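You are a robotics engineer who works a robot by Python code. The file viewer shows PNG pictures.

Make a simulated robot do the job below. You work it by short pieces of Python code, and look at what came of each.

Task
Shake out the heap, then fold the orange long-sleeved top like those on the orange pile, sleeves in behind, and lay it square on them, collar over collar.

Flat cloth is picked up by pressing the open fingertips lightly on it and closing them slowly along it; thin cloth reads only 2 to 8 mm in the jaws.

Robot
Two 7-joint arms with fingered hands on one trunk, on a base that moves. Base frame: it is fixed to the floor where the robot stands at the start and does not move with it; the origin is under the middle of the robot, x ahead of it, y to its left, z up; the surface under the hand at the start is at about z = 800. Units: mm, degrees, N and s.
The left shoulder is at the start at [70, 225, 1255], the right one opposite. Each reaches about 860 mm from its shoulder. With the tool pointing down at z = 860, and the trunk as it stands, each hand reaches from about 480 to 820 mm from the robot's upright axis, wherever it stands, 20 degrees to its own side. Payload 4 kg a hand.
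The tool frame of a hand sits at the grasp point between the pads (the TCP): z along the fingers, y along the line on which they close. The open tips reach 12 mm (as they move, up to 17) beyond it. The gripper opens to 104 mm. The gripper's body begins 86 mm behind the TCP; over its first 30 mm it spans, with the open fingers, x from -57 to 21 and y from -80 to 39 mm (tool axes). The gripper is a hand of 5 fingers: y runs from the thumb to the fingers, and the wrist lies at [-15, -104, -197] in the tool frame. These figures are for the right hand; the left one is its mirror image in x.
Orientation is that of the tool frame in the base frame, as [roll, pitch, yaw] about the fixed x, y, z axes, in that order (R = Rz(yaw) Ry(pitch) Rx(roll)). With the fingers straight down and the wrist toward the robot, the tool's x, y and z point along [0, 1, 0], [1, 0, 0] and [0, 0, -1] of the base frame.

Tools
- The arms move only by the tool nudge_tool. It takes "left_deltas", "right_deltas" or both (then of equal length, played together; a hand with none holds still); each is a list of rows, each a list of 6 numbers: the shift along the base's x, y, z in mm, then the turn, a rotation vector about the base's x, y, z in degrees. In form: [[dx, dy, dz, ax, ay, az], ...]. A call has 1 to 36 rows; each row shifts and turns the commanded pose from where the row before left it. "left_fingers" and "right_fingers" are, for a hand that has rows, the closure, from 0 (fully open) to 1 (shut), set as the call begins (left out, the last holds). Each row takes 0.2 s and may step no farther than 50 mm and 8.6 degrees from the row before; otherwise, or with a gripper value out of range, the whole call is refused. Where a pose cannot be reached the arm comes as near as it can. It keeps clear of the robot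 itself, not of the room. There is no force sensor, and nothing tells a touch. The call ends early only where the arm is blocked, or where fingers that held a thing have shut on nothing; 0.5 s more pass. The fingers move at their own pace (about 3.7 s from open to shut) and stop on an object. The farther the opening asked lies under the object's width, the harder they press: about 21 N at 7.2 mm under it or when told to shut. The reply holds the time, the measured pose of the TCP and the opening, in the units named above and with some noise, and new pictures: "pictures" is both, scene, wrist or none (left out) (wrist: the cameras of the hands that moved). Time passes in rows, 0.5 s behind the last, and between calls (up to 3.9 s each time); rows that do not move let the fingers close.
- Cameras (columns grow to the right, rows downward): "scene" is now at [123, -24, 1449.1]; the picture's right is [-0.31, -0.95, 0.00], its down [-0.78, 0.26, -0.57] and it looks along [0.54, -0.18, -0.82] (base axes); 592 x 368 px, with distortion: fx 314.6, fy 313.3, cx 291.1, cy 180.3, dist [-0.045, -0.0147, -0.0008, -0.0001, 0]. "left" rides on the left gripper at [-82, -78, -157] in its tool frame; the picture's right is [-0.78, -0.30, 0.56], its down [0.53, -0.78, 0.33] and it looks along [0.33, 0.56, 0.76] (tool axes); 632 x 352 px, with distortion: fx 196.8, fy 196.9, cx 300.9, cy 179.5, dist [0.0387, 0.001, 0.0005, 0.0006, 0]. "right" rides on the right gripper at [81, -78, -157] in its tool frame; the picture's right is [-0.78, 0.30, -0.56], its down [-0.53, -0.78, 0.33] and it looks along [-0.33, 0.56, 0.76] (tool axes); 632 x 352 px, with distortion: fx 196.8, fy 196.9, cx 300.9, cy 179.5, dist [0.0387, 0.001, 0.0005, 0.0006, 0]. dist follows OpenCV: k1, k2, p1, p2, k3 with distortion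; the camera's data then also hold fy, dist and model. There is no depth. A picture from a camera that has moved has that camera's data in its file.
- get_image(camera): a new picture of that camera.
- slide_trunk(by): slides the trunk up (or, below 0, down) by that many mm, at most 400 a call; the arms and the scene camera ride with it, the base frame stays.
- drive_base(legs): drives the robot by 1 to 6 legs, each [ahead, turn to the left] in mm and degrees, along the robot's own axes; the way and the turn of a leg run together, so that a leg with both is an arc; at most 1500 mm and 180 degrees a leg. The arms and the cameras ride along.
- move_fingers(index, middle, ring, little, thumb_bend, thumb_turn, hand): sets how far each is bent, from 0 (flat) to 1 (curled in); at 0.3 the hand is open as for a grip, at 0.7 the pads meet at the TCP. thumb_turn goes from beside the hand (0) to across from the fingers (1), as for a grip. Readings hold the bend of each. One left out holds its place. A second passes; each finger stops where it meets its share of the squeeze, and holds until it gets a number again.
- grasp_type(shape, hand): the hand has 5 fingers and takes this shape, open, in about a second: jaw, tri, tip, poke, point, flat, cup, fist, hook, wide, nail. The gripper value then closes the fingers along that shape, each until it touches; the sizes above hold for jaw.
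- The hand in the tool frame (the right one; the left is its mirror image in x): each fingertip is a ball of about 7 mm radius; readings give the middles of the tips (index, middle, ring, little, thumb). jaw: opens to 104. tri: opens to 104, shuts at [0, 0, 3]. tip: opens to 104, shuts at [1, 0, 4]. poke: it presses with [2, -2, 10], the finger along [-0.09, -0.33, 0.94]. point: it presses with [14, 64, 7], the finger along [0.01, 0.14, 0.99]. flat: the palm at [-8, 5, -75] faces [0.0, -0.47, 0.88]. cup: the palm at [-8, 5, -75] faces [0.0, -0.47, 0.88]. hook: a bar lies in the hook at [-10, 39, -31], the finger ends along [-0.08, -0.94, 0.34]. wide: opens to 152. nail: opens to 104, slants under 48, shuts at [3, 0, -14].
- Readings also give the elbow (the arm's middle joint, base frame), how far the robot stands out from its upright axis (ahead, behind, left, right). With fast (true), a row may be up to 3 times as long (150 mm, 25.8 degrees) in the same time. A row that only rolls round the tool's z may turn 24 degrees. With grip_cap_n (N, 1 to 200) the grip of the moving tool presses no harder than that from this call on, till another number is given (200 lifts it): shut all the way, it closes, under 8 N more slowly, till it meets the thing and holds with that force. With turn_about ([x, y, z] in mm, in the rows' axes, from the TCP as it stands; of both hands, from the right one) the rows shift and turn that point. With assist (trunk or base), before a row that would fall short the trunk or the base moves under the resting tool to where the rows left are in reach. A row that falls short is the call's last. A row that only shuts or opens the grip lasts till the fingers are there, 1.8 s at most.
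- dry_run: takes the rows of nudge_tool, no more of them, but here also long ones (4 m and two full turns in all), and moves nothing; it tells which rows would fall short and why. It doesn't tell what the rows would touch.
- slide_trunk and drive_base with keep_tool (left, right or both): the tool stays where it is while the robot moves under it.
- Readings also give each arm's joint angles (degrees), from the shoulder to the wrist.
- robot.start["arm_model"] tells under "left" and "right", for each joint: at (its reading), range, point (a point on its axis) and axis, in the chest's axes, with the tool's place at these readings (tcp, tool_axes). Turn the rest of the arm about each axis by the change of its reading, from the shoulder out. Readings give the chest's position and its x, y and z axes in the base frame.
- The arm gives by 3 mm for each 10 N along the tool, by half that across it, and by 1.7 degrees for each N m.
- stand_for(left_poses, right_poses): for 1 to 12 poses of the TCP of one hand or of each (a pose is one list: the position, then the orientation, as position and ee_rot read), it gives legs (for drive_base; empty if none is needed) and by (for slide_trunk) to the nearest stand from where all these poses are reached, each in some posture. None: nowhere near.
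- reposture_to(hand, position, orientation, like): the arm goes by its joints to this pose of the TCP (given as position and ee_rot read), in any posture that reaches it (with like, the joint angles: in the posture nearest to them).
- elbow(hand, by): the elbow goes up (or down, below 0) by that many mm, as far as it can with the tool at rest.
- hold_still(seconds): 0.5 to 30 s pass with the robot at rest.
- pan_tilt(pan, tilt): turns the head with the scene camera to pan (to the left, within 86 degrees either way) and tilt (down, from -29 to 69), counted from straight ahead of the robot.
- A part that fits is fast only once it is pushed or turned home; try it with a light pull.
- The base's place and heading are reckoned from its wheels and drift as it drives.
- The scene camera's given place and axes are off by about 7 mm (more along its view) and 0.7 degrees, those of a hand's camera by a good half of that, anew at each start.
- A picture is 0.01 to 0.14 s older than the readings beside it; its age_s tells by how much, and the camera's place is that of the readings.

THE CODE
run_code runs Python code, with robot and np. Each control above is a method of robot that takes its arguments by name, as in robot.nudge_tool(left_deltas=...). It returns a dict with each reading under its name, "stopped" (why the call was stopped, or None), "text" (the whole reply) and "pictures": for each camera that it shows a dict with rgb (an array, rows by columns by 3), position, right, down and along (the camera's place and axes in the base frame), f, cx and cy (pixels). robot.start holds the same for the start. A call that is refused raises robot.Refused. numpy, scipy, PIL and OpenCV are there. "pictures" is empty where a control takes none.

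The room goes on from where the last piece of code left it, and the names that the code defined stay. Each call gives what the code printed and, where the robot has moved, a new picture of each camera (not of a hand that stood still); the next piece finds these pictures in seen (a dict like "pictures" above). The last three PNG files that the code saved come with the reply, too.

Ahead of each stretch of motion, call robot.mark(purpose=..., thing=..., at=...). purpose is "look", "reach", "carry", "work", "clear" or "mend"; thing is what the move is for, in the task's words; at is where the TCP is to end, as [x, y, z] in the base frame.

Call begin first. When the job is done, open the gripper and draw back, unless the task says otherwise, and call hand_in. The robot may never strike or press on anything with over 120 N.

Request:
begin()

```text
The code runs in /workdir/runs/start0.
time_s: 0.0
left_position: [500.5, 104.6, 1029.1]
left_ee_rot: [-179.9, 0.0, 90.0]
left_gripper_width: 103.7
left_shape: jaw
left_bend: [0.3, 0.3, 0.3, 0.3, 0.3, 0.97]
left_fingertips: [[-6.4, 58.1, 2.7], [11.5, 58.5, 3.4], [28.0, 60.2, -0.1], [42.8, 57.2, -18.5], [0.3, -59.1, 1.3]]
left_joint angles: [63.9, 36.9, -66.3, 122.4, 39.4, -97.1, 71.2]
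left_elbow: [320.0, 408.0, 1142.0]
right_position: [514.9, -329.9, 1018.7]
right_ee_rot: [-179.9, 0.0, 90.0]
right_gripper_width: 103.7
right_shape: jaw
right_bend: [0.3, 0.3, 0.3, 0.3, 0.3, 0.97]
right_fingertips: [[6.6, 57.2, 2.9], [-11.3, 59.6, 4.2], [-27.8, 59.4, 0.0], [-43.3, 57.0, -20.1], [0.9, -59.0, 2.7]]
right_joint angles: [22.5, 47.8, -8.2, 118.3, 42.4, -90.1, 25.8]
right_elbow: [174.0, -468.0, 1056.0]
trunk travel left (down, up): [-750.0, 190.0]
robot x, y, heading: [-0.1, -4.5, -0.1]
stands out: [590.0, 270.0, 480.0, 550.0]
chest position: [0.2, -0.1, 1255.4]
chest axes: [[1.0, 0.0, -0.0002], [0.0, 1.0, 0.0001], [0.0002, -0.0001, 1.0]]
head pan, tilt: [-18.2, 55.2]
at 0 s; pictures: scene, right, left
```

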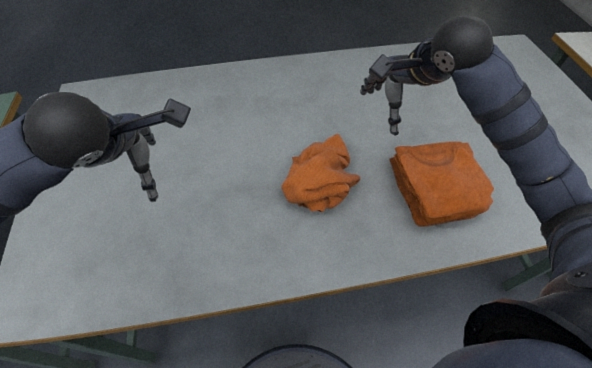

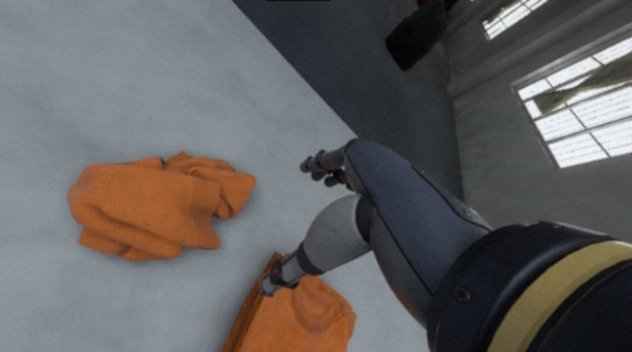

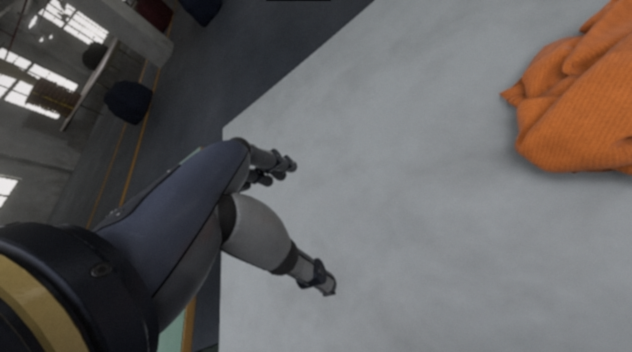

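```python
import numpy as np, cv2, json
from PIL import Image
from scipy.spatial.transform import Rotation as Rot
S=robot.start
print(S.keys())
for k,v in S['pictures'].items():
    print(k,{a:(b if a!='rgb' else b.shape) for a,b in v.items()})
print(S['arm_model'])
def up(img,box=None,s=4,name='a.png'):
    if box: img=img[box[1]:box[3],box[0]:box[2]]
    im=cv2.resize(img,None,fx=s,fy=s,interpolation=cv2.INTER_CUBIC)
    Image.fromarray(im).save(name)
up(S['pictures']['scene']['rgb'],(260,110,520,250),5,'a.png')
up(S['pictures']['right']['rgb'],(40,120,400,352),4,'b.png')
```

```text
dict_keys(['stopped', 'text', 'time_s', 'left_position', 'left_ee_rot', 'left_gripper_width', 'left_shape', 'left_bend', 'left_fingertips', 'left_joint angles', 'left_elbow', 'right_position', 'right_ee_rot', 'right_gripper_width', 'right_shape', 'right_bend', 'right_fingertips', 'right_joint angles', 'right_elbow', 'trunk travel left (down, up)', 'robot x, y, heading', 'stands out', 'chest position', 'chest axes', 'head pan, tilt', 'pictures', 'arm_model'])
scene {'position': array([ 123. ,  -24. , 1449.1]), 'right': array([-0.3122, -0.95  ,  0.    ]), 'down': array([-0.7797,  0.2563, -0.5712]), 'along': array([ 0.5427, -0.1784, -0.8208]), 'f': 314.6, 'cx': 291.1, 'cy': 180.3, 'fy': 313.3, 'dist': array([-0.045 , -0.0147, -0.0008, -0.0001,  0.    ]), 'model': 'radial', 'age_s': 0.016, 'rgb': (368, 592, 3)}
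right {'position': array([ 436.8, -248.5, 1175.8]), 'right': array([ 0.2959, -0.776 ,  0.557 ]), 'down': array([-0.7765, -0.5351, -0.3329]), 'along': array([ 0.5564, -0.3341, -0.7609]), 'f': 196.8, 'cx': 300.9, 'cy': 179.5, 'fy': 196.9, 'dist': array([0.0387, 0.001 , 0.0005, 0.0006, 0.    ]), 'model': 'radial', 'age_s': 0.026, 'rgb': (352, 632, 3)}
left {'position': array([ 423.1,   23.6, 1186.4]), 'right': array([-0.2952, -0.7762, -0.557 ]), 'down': array([-0.7772,  0.5342, -0.3325]), 'along': array([ 0.5556,  0.3348, -0.761 ]), 'f': 196.8, 'cx': 300.9, 'cy': 179.5, 'fy': 196.9, 'dist': array([0.0387, 0.001 , 0.0005, 0.0006, 0.    ]), 'model': 'radial', 'age_s': 0.015, 'rgb': (352, 632, 3)}
{'left': {'at': [63.87, 36.89, -66.25, 122.38, 39.4, -97.06, 71.25], 'range': [[-66.0, 170.0], [-23.0, 147.0], [-147.0, 147.0], [2.0, 144.0], [-164.0, 164.0], [-115.0, 115.0], [-172.0, 172.0]], 'point': [[69.8, 155.1, 0.1], [69.8, 225.1, 0.1], [140.9, 284.5, -34.8], [320.2, 408.5, -113.8], [357.5, 317.6, -89.7], [395.9, 119.5, -28.6], [428.9, 119.6, -72.6]], 'axis': [[0.0, -1.0, 0.0001], [0.4403, 0.0001, 0.8978], [-0.718, -0.6003, 0.3522], [-0.186, -0.3221, -0.9282], [-0.1819, 0.9397, -0.2897], [-0.7565, -0.3219, -0.5692], [-0.601, -0.0007, 0.7992]], 'slides': [False, False, False, False, False, False, False], 'tcp': [500.1, 104.7, -226.0], 'tool_axes': [[-0.0008, 1.0, 0.0003], [1.0, 0.0008, -0.001], [-0.001, 0.0003, -1.0]]}, 'right': {'at': [22.55, 47.8, -8.19, 118.26, 42.44, -90.08, 25.78], 'range': [[-66.0, 170.0], [-23.0, 147.0], [-147.0, 147.0], [2.0, 144.0], [-164.0, 164.0], [-115.0, 115.0], [-172.0, 172.0]], 'point': [[69.8, -154.9, 0.1], [69.8, -224.9, 0.1], [95.3, -298.3, -61.3], [173.9, -467.5, -199.0], [258.8, -436.5, -153.4], [410.3, -344.7, -39.1], [443.4, -344.7, -83.0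]], 'axis': [[0.0, -1.0, 0.0001], [-0.9235, 0.0, -0.3836], [0.2577, -0.7408, -0.6203], [-0.1498, -0.6649, 0.7318], [0.7187, 0.435, 0.5424], [0.3476, -0.9004, 0.2615], [0.6012, 0.0, -0.7991]], 'slides': [False, False, False, False, False, False, False], 'tcp': [514.6, -329.7, -236.4], 'tool_axes': [[-0.0002, 1.0, -0.0001], [1.0, 0.0002, -0.0008], [-0.0008, -0.0001, -1.0]]}}
at 0 s; pictures: a.png, b.png
```

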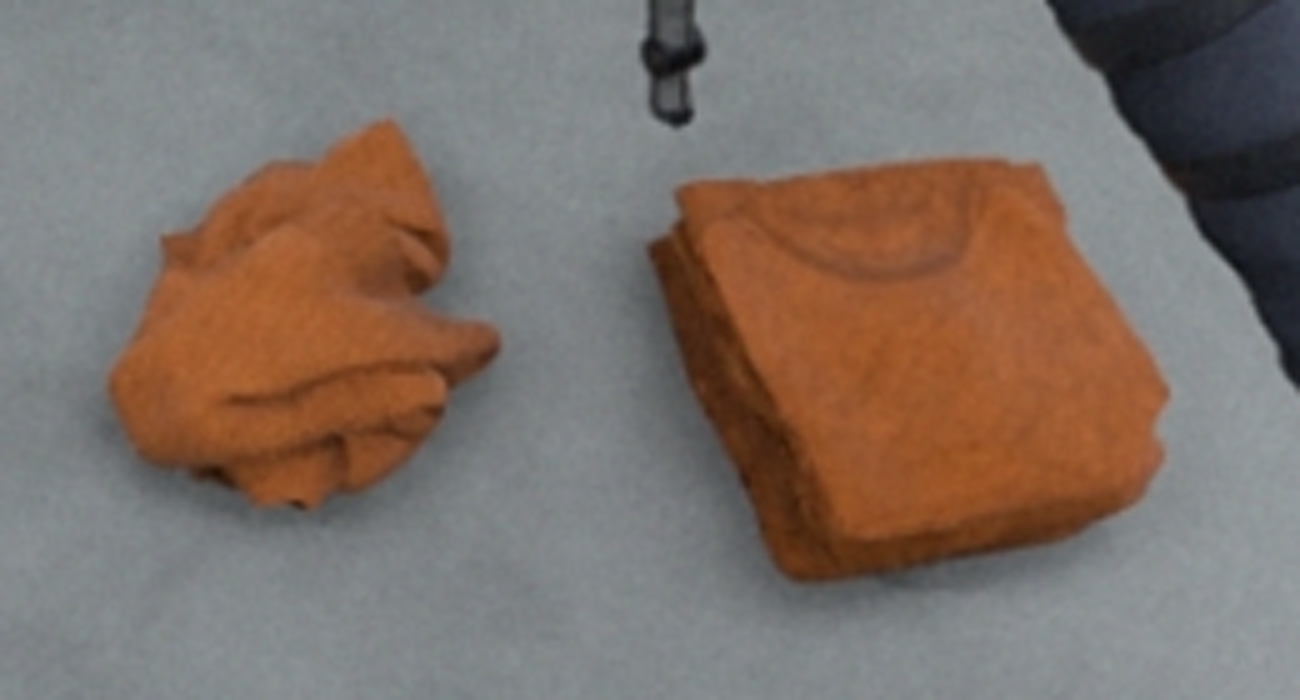

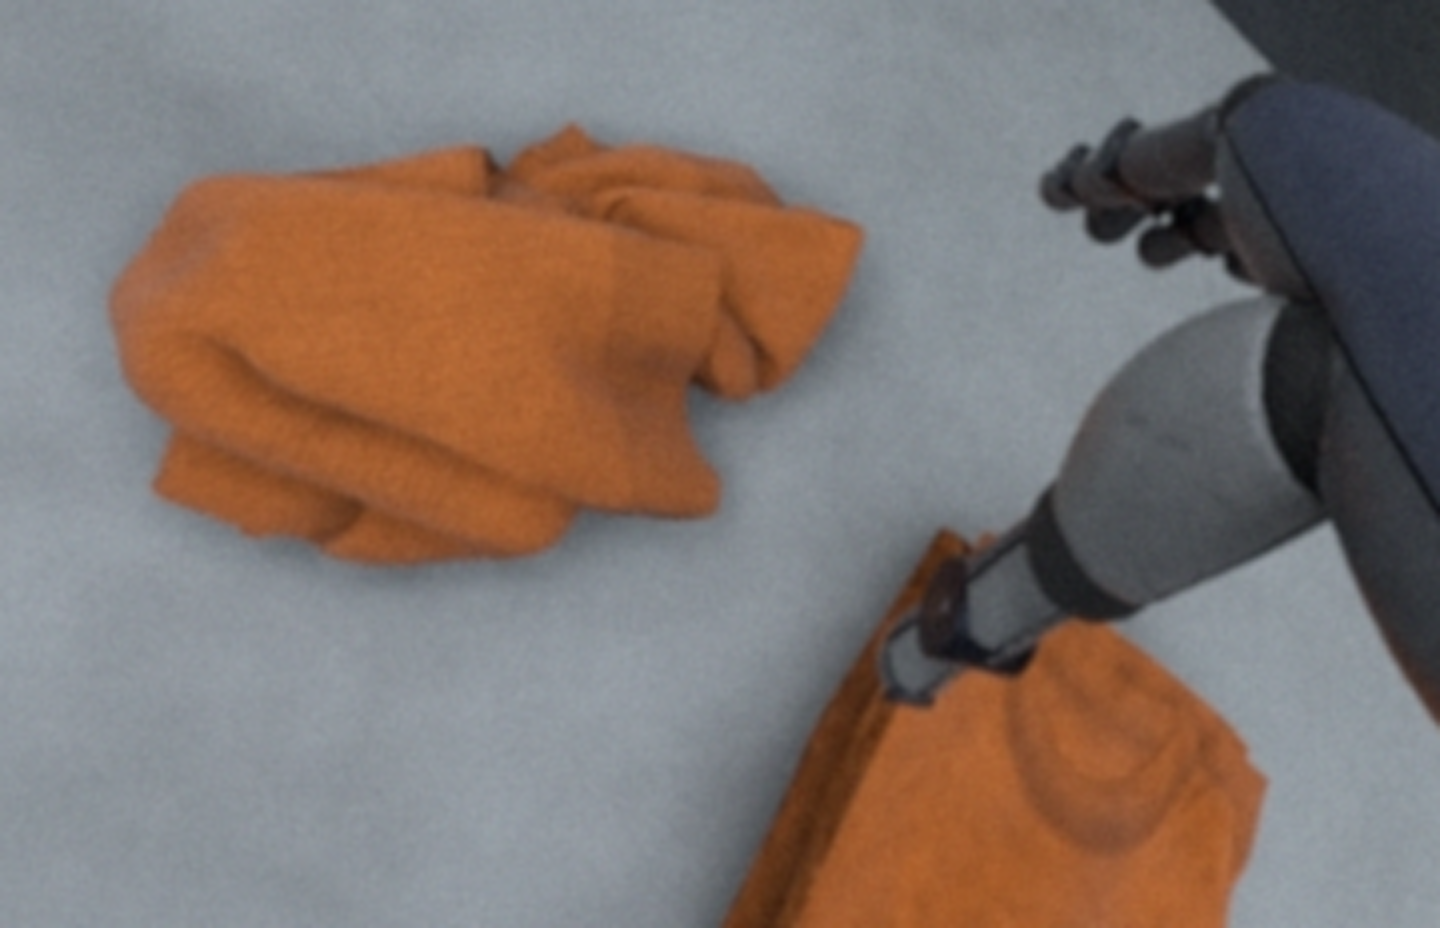

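```python
def K(c): return np.array([[c['f'],0,c['cx']],[0,c.get('fy',c['f']),c['cy']],[0,0,1.]])
def RC(c):
    M=np.array([c['right'],c['down'],c['along']],float); u,s,vt=np.linalg.svd(M); return u@vt
def ray(c,uv):
    p=cv2.undistortPoints(np.array(uv,float).reshape(-1,1,2),K(c),np.array(c['dist'],float)).reshape(-1,2)
    d=np.c_[p,np.ones(len(p))]@RC(c); return d/np.linalg.norm(d,axis=1)[:,None]
def onz(c,uv,z=800):
    d=ray(c,uv); o=np.array(c['position'],float); return o+d*((z-o[2])/d[:,2])[:,None]
def proj(c,P):
    P=np.array(P,float).reshape(-1,3); q=(P-np.array(c['position']))@RC(c).T
    x=q[:,0]/q[:,2]; y=q[:,1]/q[:,2]; k1,k2,p1,p2,k3=c['dist']; r2=x*x+y*y
    rad=1+k1*r2+k2*r2*r2
    xd=x*rad+2*p1*x*y+p2*(r2+2*x*x); yd=y*rad+p1*(r2+2*y*y)+2*p2*x*y
    uv=np.c_[c['f']*xd+c['cx'],c.get('fy',c['f'])*yd+c['cy']]
    uv[(q[:,2]<=1)|(r2>(2.2 if k1<0 else 6))]=-1e4
    return uv
def tri(obs):
    A=np.zeros((3,3));b=np.zeros(3);L=[]
    for c,uv in obs:
        d=ray(c,uv)[0];o=np.array(c['position'],float);M=np.eye(3)-np.outer(d,d);A+=M;b+=M@o;L.append((M,o))
    p=np.linalg.solve(A,b); return p.round(1),[round(float(np.linalg.norm(M@(p-o))),1) for M,o in L]
def avg(cam,n=6):
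    ims=[];c=None
    for i in range(n):
        r=robot.get_image(camera=cam); c=r['pictures'][cam]; ims.append(c['rgb'].astype(float))
    c=dict(c); c['rgb']=np.clip(np.mean(ims,0),0,255).astype(np.uint8); return c
def enh(im,g=1.0):
    lab=cv2.cvtColor(im,cv2.COLOR_RGB2LAB); cl=cv2.createCLAHE(clipLimit=2.5*g,tileGridSize=(4,4)); lab[...,0]=cl.apply(lab[...,0]); return cv2.cvtColor(lab,cv2.COLOR_LAB2RGB)
def top(c,xr=(250,950),yr=(-800,600),z=800,s=1.0,name='top.png',grid=100,e=False,pts=None):
    xs=np.arange(xr[1],xr[0],-1/s); ys=np.arange(yr[1],yr[0],-1/s)
    X,Y=np.meshgrid(xs,ys,indexing='ij'); uv=proj(c,np.c_[X.ravel(),Y.ravel(),np.full(X.size,z)]).astype(np.float32)
    im=cv2.remap(c['rgb'],uv[:,0].reshape(X.shape),uv[:,1].reshape(X.shape),cv2.INTER_CUBIC)
    if e: im=enh(im)
    raw=im.copy()
    if grid:
        ov=im.copy()
        for x in range(int(np.ceil(xr[0]/grid))*grid,xr[1]+1,grid):
            r=int((xr[1]-x)*s); cv2.line(ov,(0,r),(im.shape[1],r),(0,255,255),1)
        for y in range(int(np.ceil(yr[0]/grid))*grid,yr[1]+1,grid):
            q=int((yr[1]-y)*s); cv2.line(ov,(q,0),(q,im.shape[0]),(0,255,255),1)
        im=cv2.addWeighted(ov,.3,im,.7,0)
        for x in range(int(np.ceil(xr[0]/grid))*grid,xr[1]+1,grid):
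            r=int((xr[1]-x)*s); cv2.putText(im,str(x),(2,r-2),0,.45,(255,255,0),1)
        for y in range(int(np.ceil(yr[0]/grid))*grid,yr[1]+1,grid):
            q=int((yr[1]-y)*s); cv2.putText(im,str(y),(q+2,12),0,.45,(255,255,0),1)
    if pts is not None:
        for p in pts: cv2.circle(im,(int((yr[1]-p[1])*s),int((xr[1]-p[0])*s)),4,(0,0,255),-1)
    if name: Image.fromarray(im).save(name)
    return raw
def zoom(c,box=None,s=4,name='a.png',e=False,step=20,pts=None):
    img=c['rgb']; 
    if box is None: box=(0,0,img.shape[1],img.shape[0])
    im=cv2.resize(img[box[1]:box[3],box[0]:box[2]],None,fx=s,fy=s,interpolation=cv2.INTER_CUBIC)
    if e: im=enh(im)
    for u in range(int(np.ceil(box[0]/step))*step,box[2],step):
        q=int((u-box[0]+.5)*s); cv2.line(im,(q,0),(q,8),(255,255,0),1); cv2.putText(im,str(u),(q+2,18),0,.4,(255,255,0),1)
    for v in range(int(np.ceil(box[1]/step))*step,box[3],step):
        q=int((v-box[1]+.5)*s); cv2.line(im,(0,q),(8,q),(255,255,0),1); cv2.putText(im,str(v),(10,q+4),0,.4,(255,255,0),1)
    if pts is not None:
        for p in proj(c,pts): cv2.circle(im,(int((p[0]-box[0]+.5)*s),int((p[1]-box[1]+.5)*s)),4,(0,255,255),-1)
    Image.fromarray(im).save(name)
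sc0=avg('scene',10); r0=avg('right',10); l0=avg('left',10)
top(sc0,(200,1100),(-900,700),s=0.9)
zoom(sc0,(370,125,510,240),9,'a.png',e=True,step=10)
zoom(r0,(200,230,380,352),7,'b.png',e=True,step=10)
print(robot.get_image(camera='scene')['time_s'])
```

```text
Traceback (most recent call last):
  File "code2", line 67, in <module>
    print(robot.get_image(camera='scene')['time_s'])
          ~~~~~~~~~~~~~~~~~~~~~~~~~~~~~~~^^^^^^^^^^
KeyError: 'time_s'
at 0 s; pictures: top.png, a.png, b.png
```

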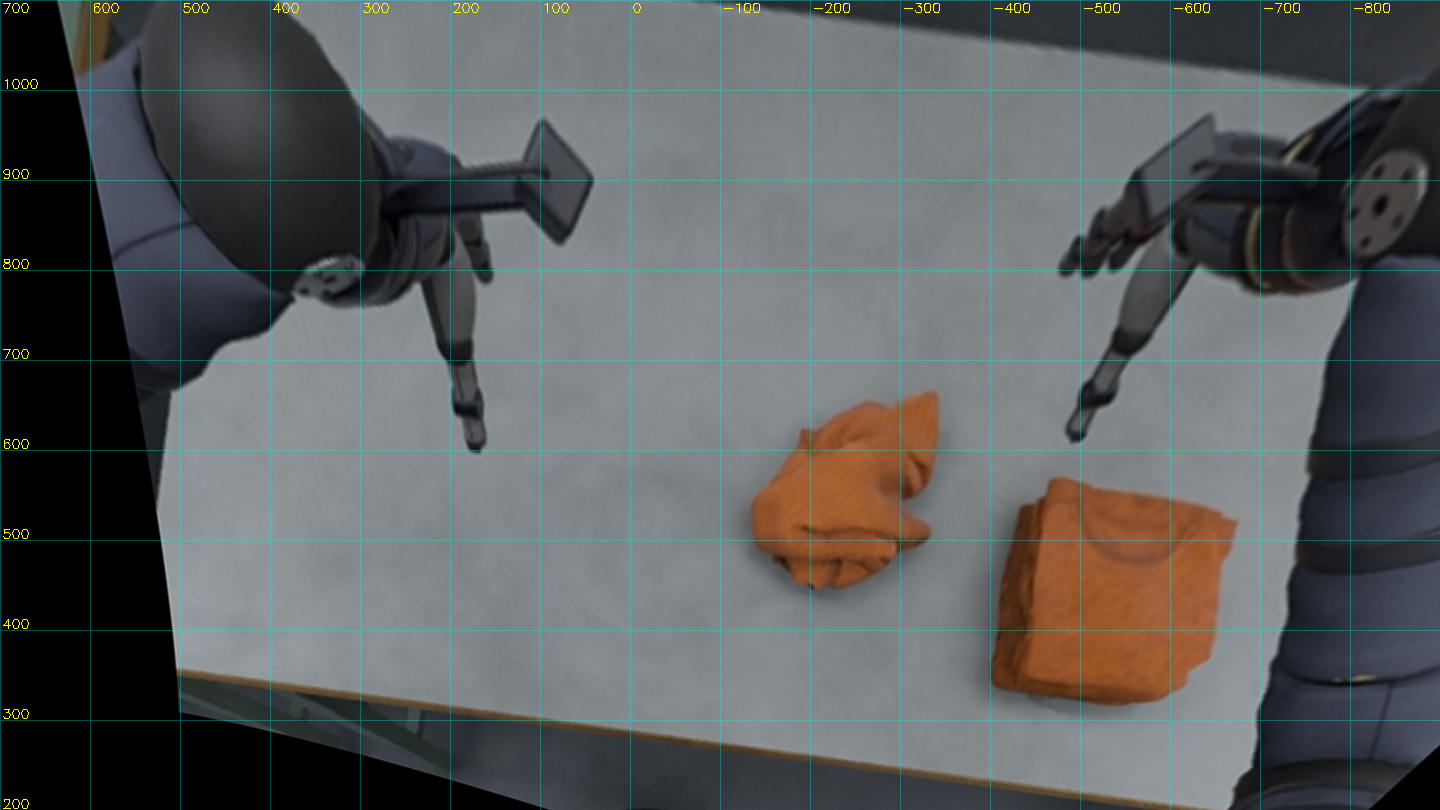

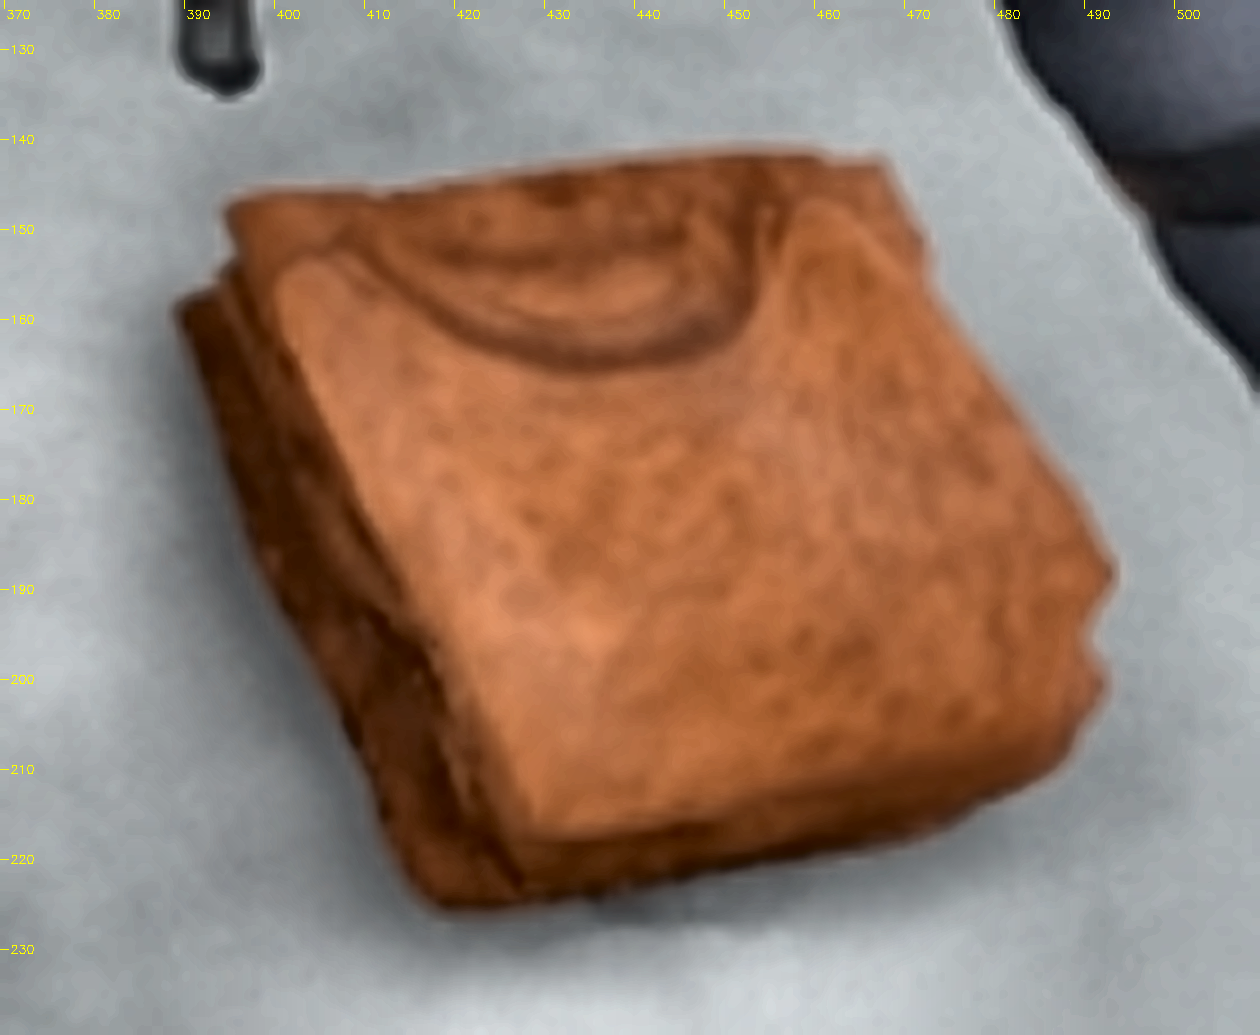

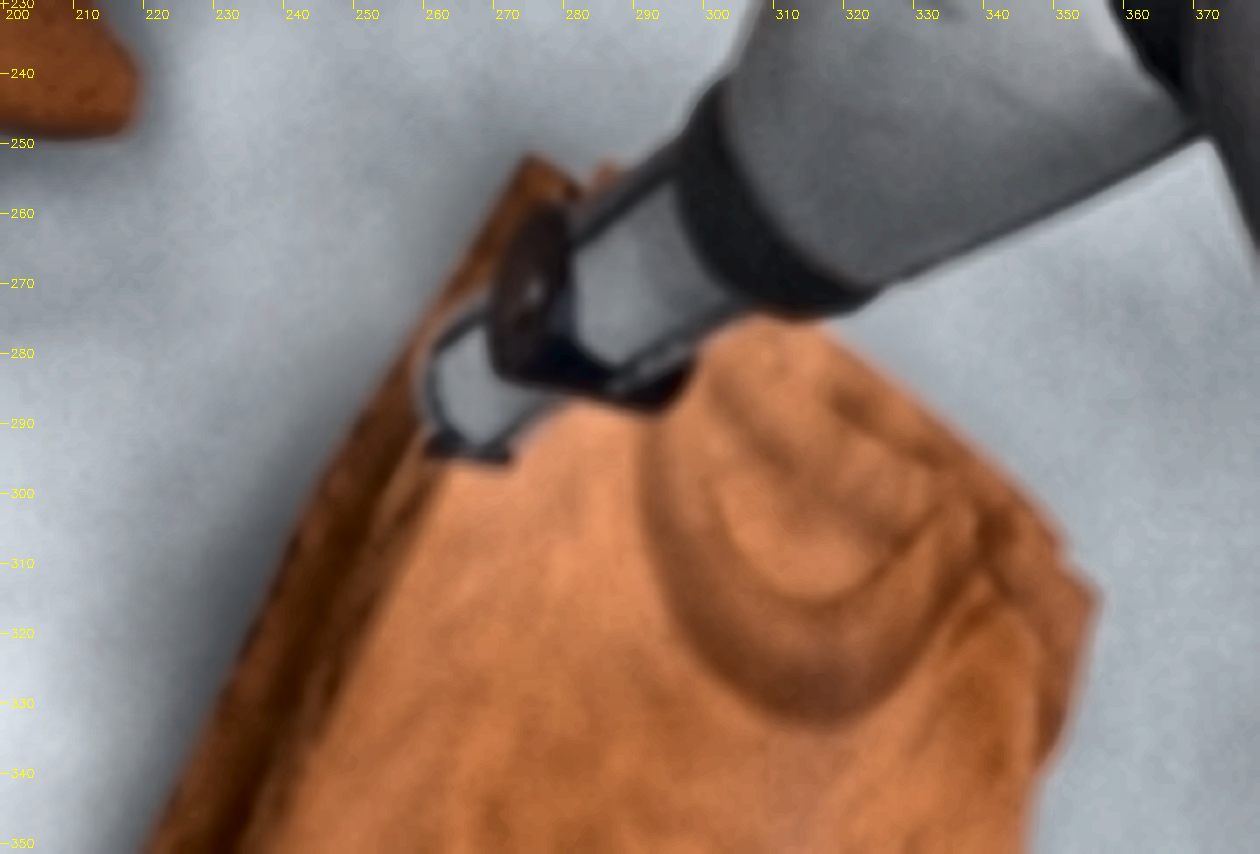

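```python
print('pile far right corner',tri([(sc0,(467.5,142.5)),(r0,(356,314.5))]))
print('collar bottom',tri([(sc0,(437,165.5)),(r0,(314,333))]))
print('pile bottom far left',tri([(sc0,(389,159)),(r0,(275,252))]))
print('heap tip',tri([(sc0,(338,134)),(r0,(255.5,177.5))]))
print('heap corner',tri([(sc0,(292.5,157)),(r0,(184,151)),(l0,(500,94))]))
print('heap cuff',tri([(sc0,(359.5,178)),(r0,(219,246))]))
zoom(sc0,(270,120,380,225),9,'a.png',e=True,step=10)
zoom(r0,(55,135,270,275),6,'b.png',e=True,step=10)
zoom(l0,(480,0,632,190),6,'c.png',e=True,step=10)
print(onz(sc0,[(62,85),(524,35),(0,345),(540,247)]))
```

```text
pile far right corner (array([ 483.5, -609.6,  853.9]), [7.3, 7.3])
collar bottom (array([ 432.2, -480. ,  884.9]), [3.0, 3.0])
pile bottom far left (array([ 520. , -409.8,  828.1]), [5.5, 5.5])
heap tip (array([ 601.4, -300.9,  876.9]), [3.2, 3.2])
heap corner (array([ 609.3, -182.4,  817.4]), [5.2, 2.9, 3.9])
heap cuff (array([ 488.9, -312.8,  831.5]), [4.8, 4.8])
[[ 1160.39414031   440.4649193    800.        ]
 [  934.76215238 -1268.98369583   800.        ]
 [  353.4569709    503.39268193   800.        ]
 [  199.25913779  -643.89253711   800.        ]]
at 0 s; pictures: a.png, b.png, c.png
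```

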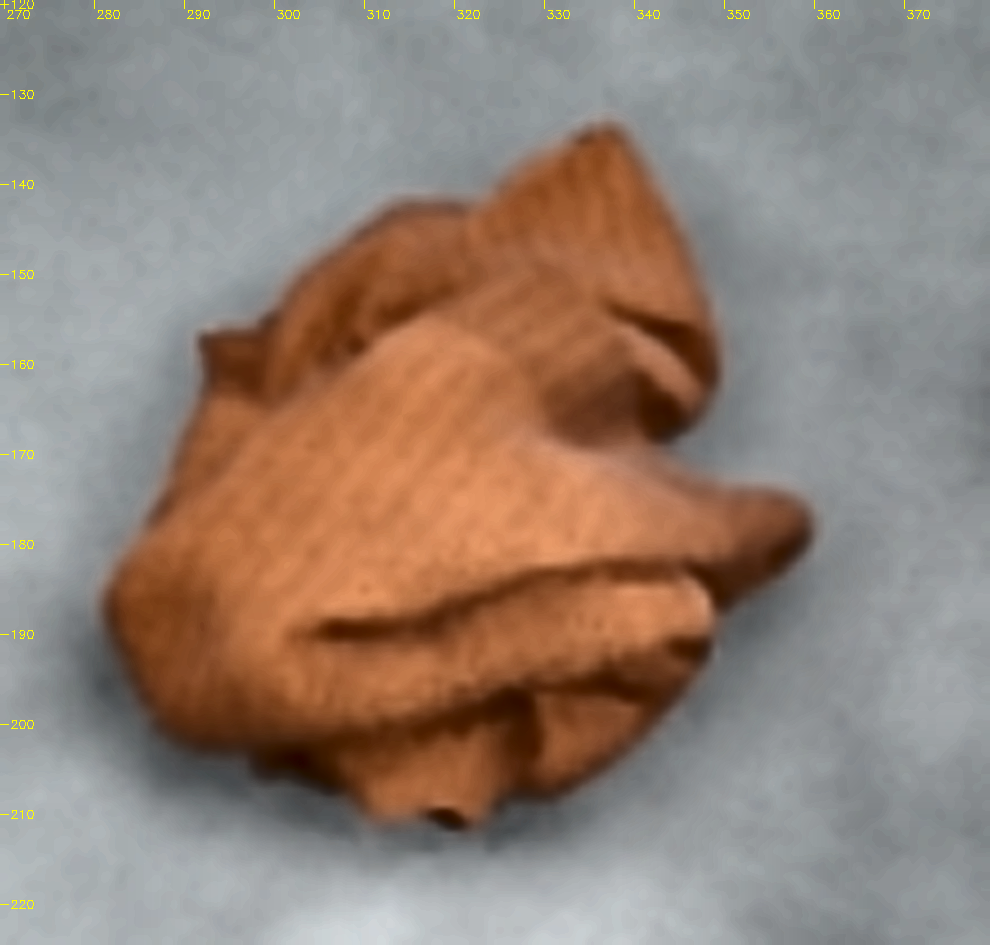

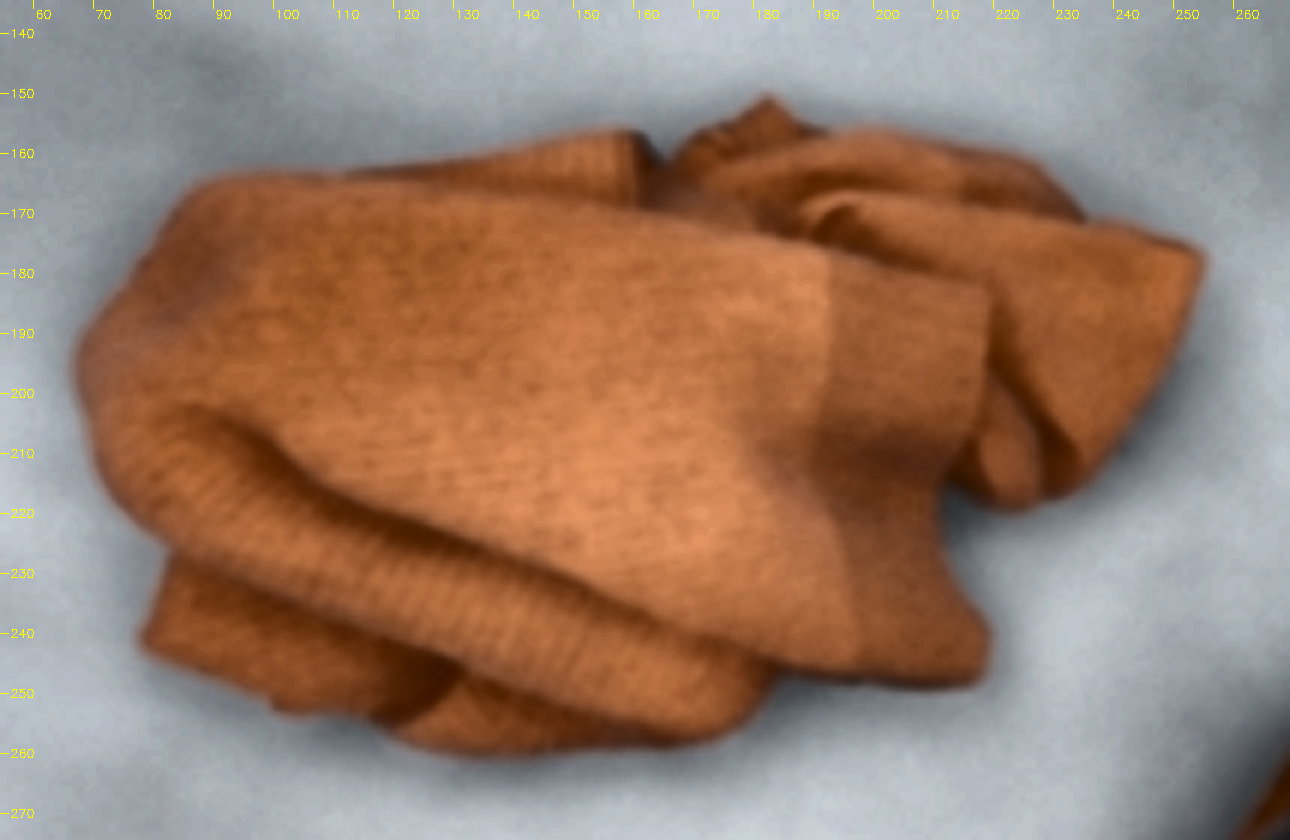

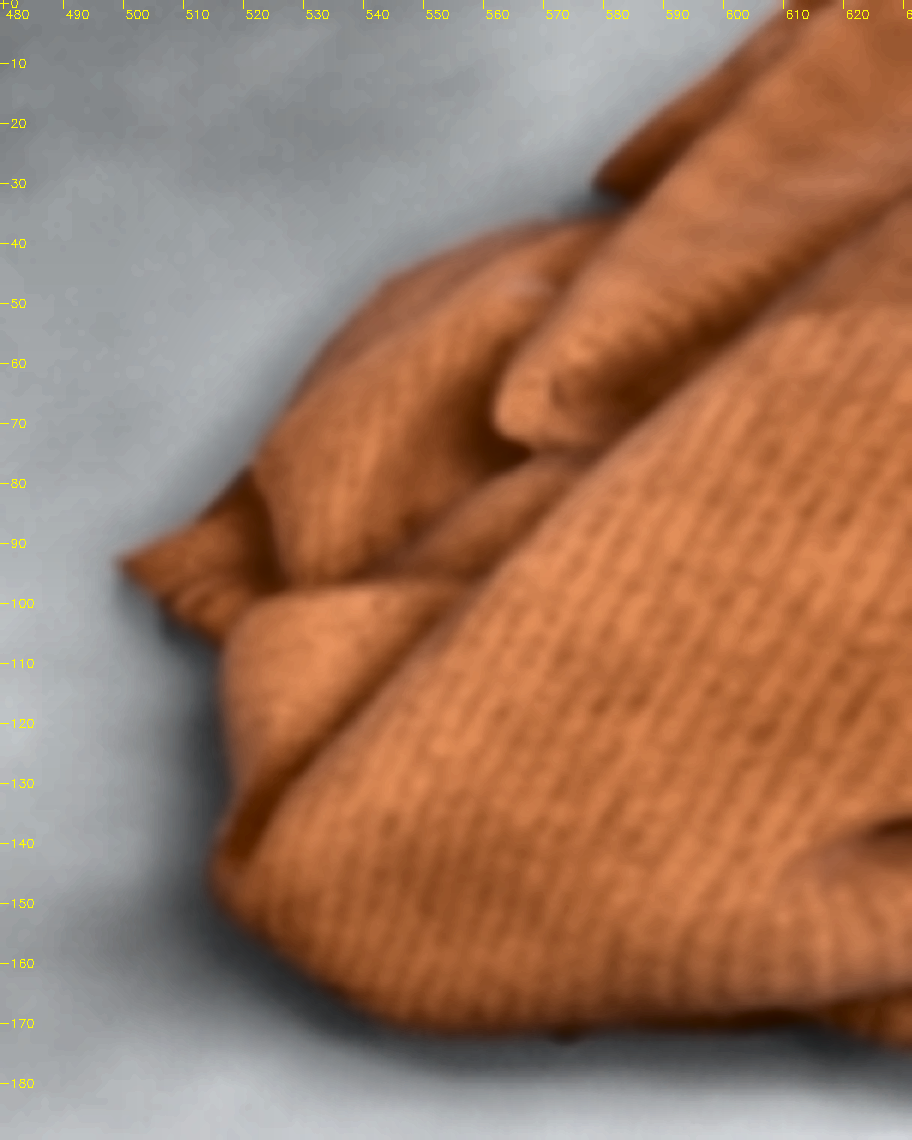

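```python
def Rm(rpy): return Rot.from_euler('xyz',rpy,degrees=True).as_matrix()
st=dict(S)
def tips(h,s=None):
    s=s or st
    return np.array(s[h+'_position'])+np.array(s[h+'_fingertips'])@Rm(s[h+'_ee_rot']).T
zoom(sc0,(110,90,200,215),8,'a.png',e=True,step=10,pts=tips('left'))
zoom(sc0,(345,45,430,145),9,'b.png',e=True,step=10,pts=tips('right'))
zoom(r0,(240,130,380,310),6,'c.png',e=True,step=10,pts=tips('right'))
print(proj(sc0,tips('left')),proj(sc0,tips('right')),proj(r0,tips('right')),proj(l0,tips('left')))
AM=S['arm_model']
def fk(h,q):
    m=AM[h]; R=np.eye(3); t=np.zeros(3); pts=[]
    for i in range(7):
        a=np.array(m['axis'][i]); a/=np.linalg.norm(a); p=np.array(m['point'][i]); pts.append(R@p+t)
        Ri=Rot.from_rotvec(a*np.radians(q[i]-m['at'][i])).as_matrix()
        t=R@(p-Ri@p)+t; R=R@Ri
    return R@np.array(m['tcp'])+t, R@np.array(m['tool_axes']).T, np.array(pts)
p,R,pts=fk('right',AM['right']['at']); print(np.linalg.norm(np.diff(pts,axis=0),axis=1),p,R)
import inspect
print([x for x in dir(robot) if not x.startswith('_')])
```

```text
[[151.3015484  143.35061656]
 [141.38543022 145.83023932]
 [131.25512369 146.08203846]
 [118.31026008 142.38860801]
 [151.59695496 196.13435957]] [[360.166079    94.68274995]
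 [367.25512144  92.75944066]
 [374.73049596  89.68787469]
 [384.04236045  81.14156264]
 [389.54593073 132.57190053]] [[308.78422642 169.09171453]
 [320.36015572 176.43318974]
 [332.9733248  182.88647196]
 [354.81885165 186.14395064]
 [274.85015769 281.45676769]] [[293.16818598 168.65762659]
 [281.67838889 177.13876265]
 [269.06559121 182.53532612]
 [248.93739687 186.33109335]
 [325.85773428 282.79454963]]
[ 70.          99.03418602 231.87904174 101.23423334 210.81740915
  54.98017825] [ 514.6 -329.7 -236.4] [[-2.e-04  1.e+00 -8.e-04]
 [ 1.e+00  2.e-04 -1.e-04]
 [-1.e-04 -8.e-04 -1.e+00]]
['Refused', 'start']
at 0 s; pictures: a.png, b.png, c.png
```

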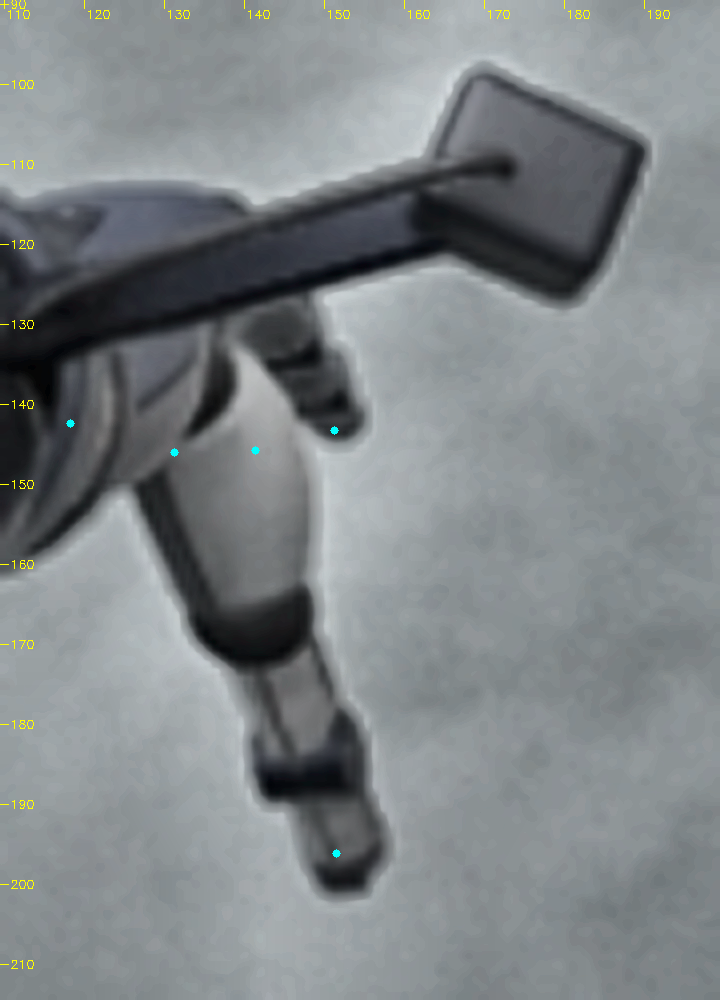

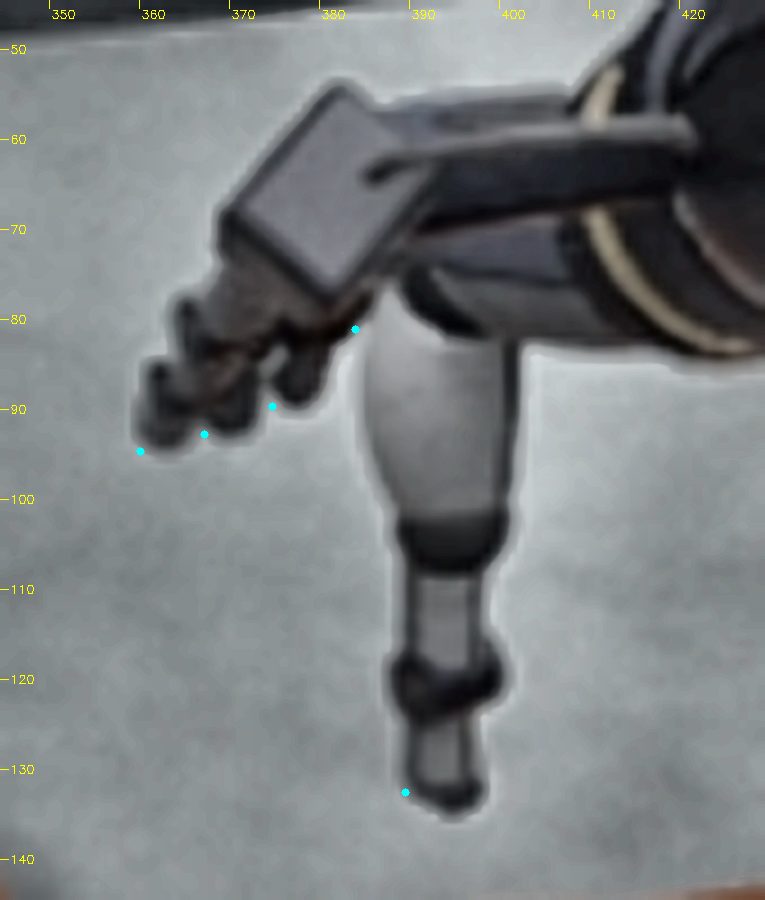

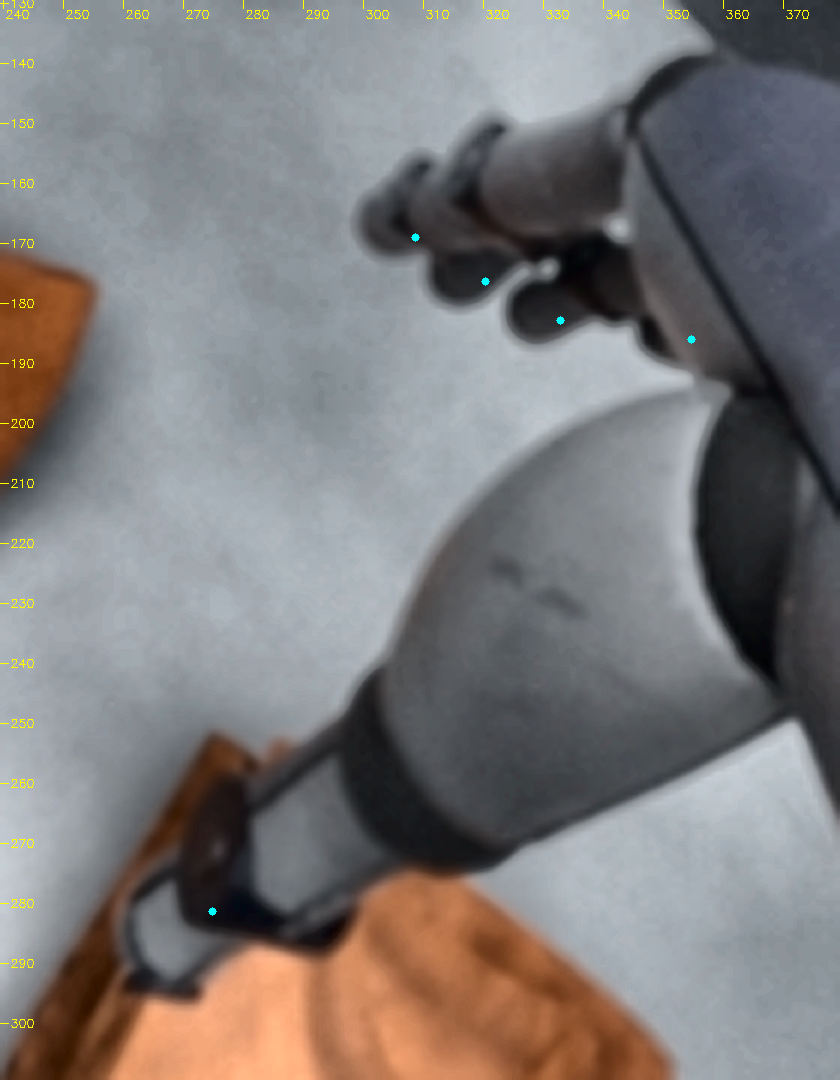

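```python
zoom(l0,(205,115,350,310),6,'a.png',e=True,step=10,pts=tips('left'))
zoom(sc0,(0,20,300,368),3,'b.png',e=True,step=20)
zoom(r0,None,2,'c.png',e=False,step=20)
```

```text
at 0 s; pictures: a.png, b.png, c.png
```

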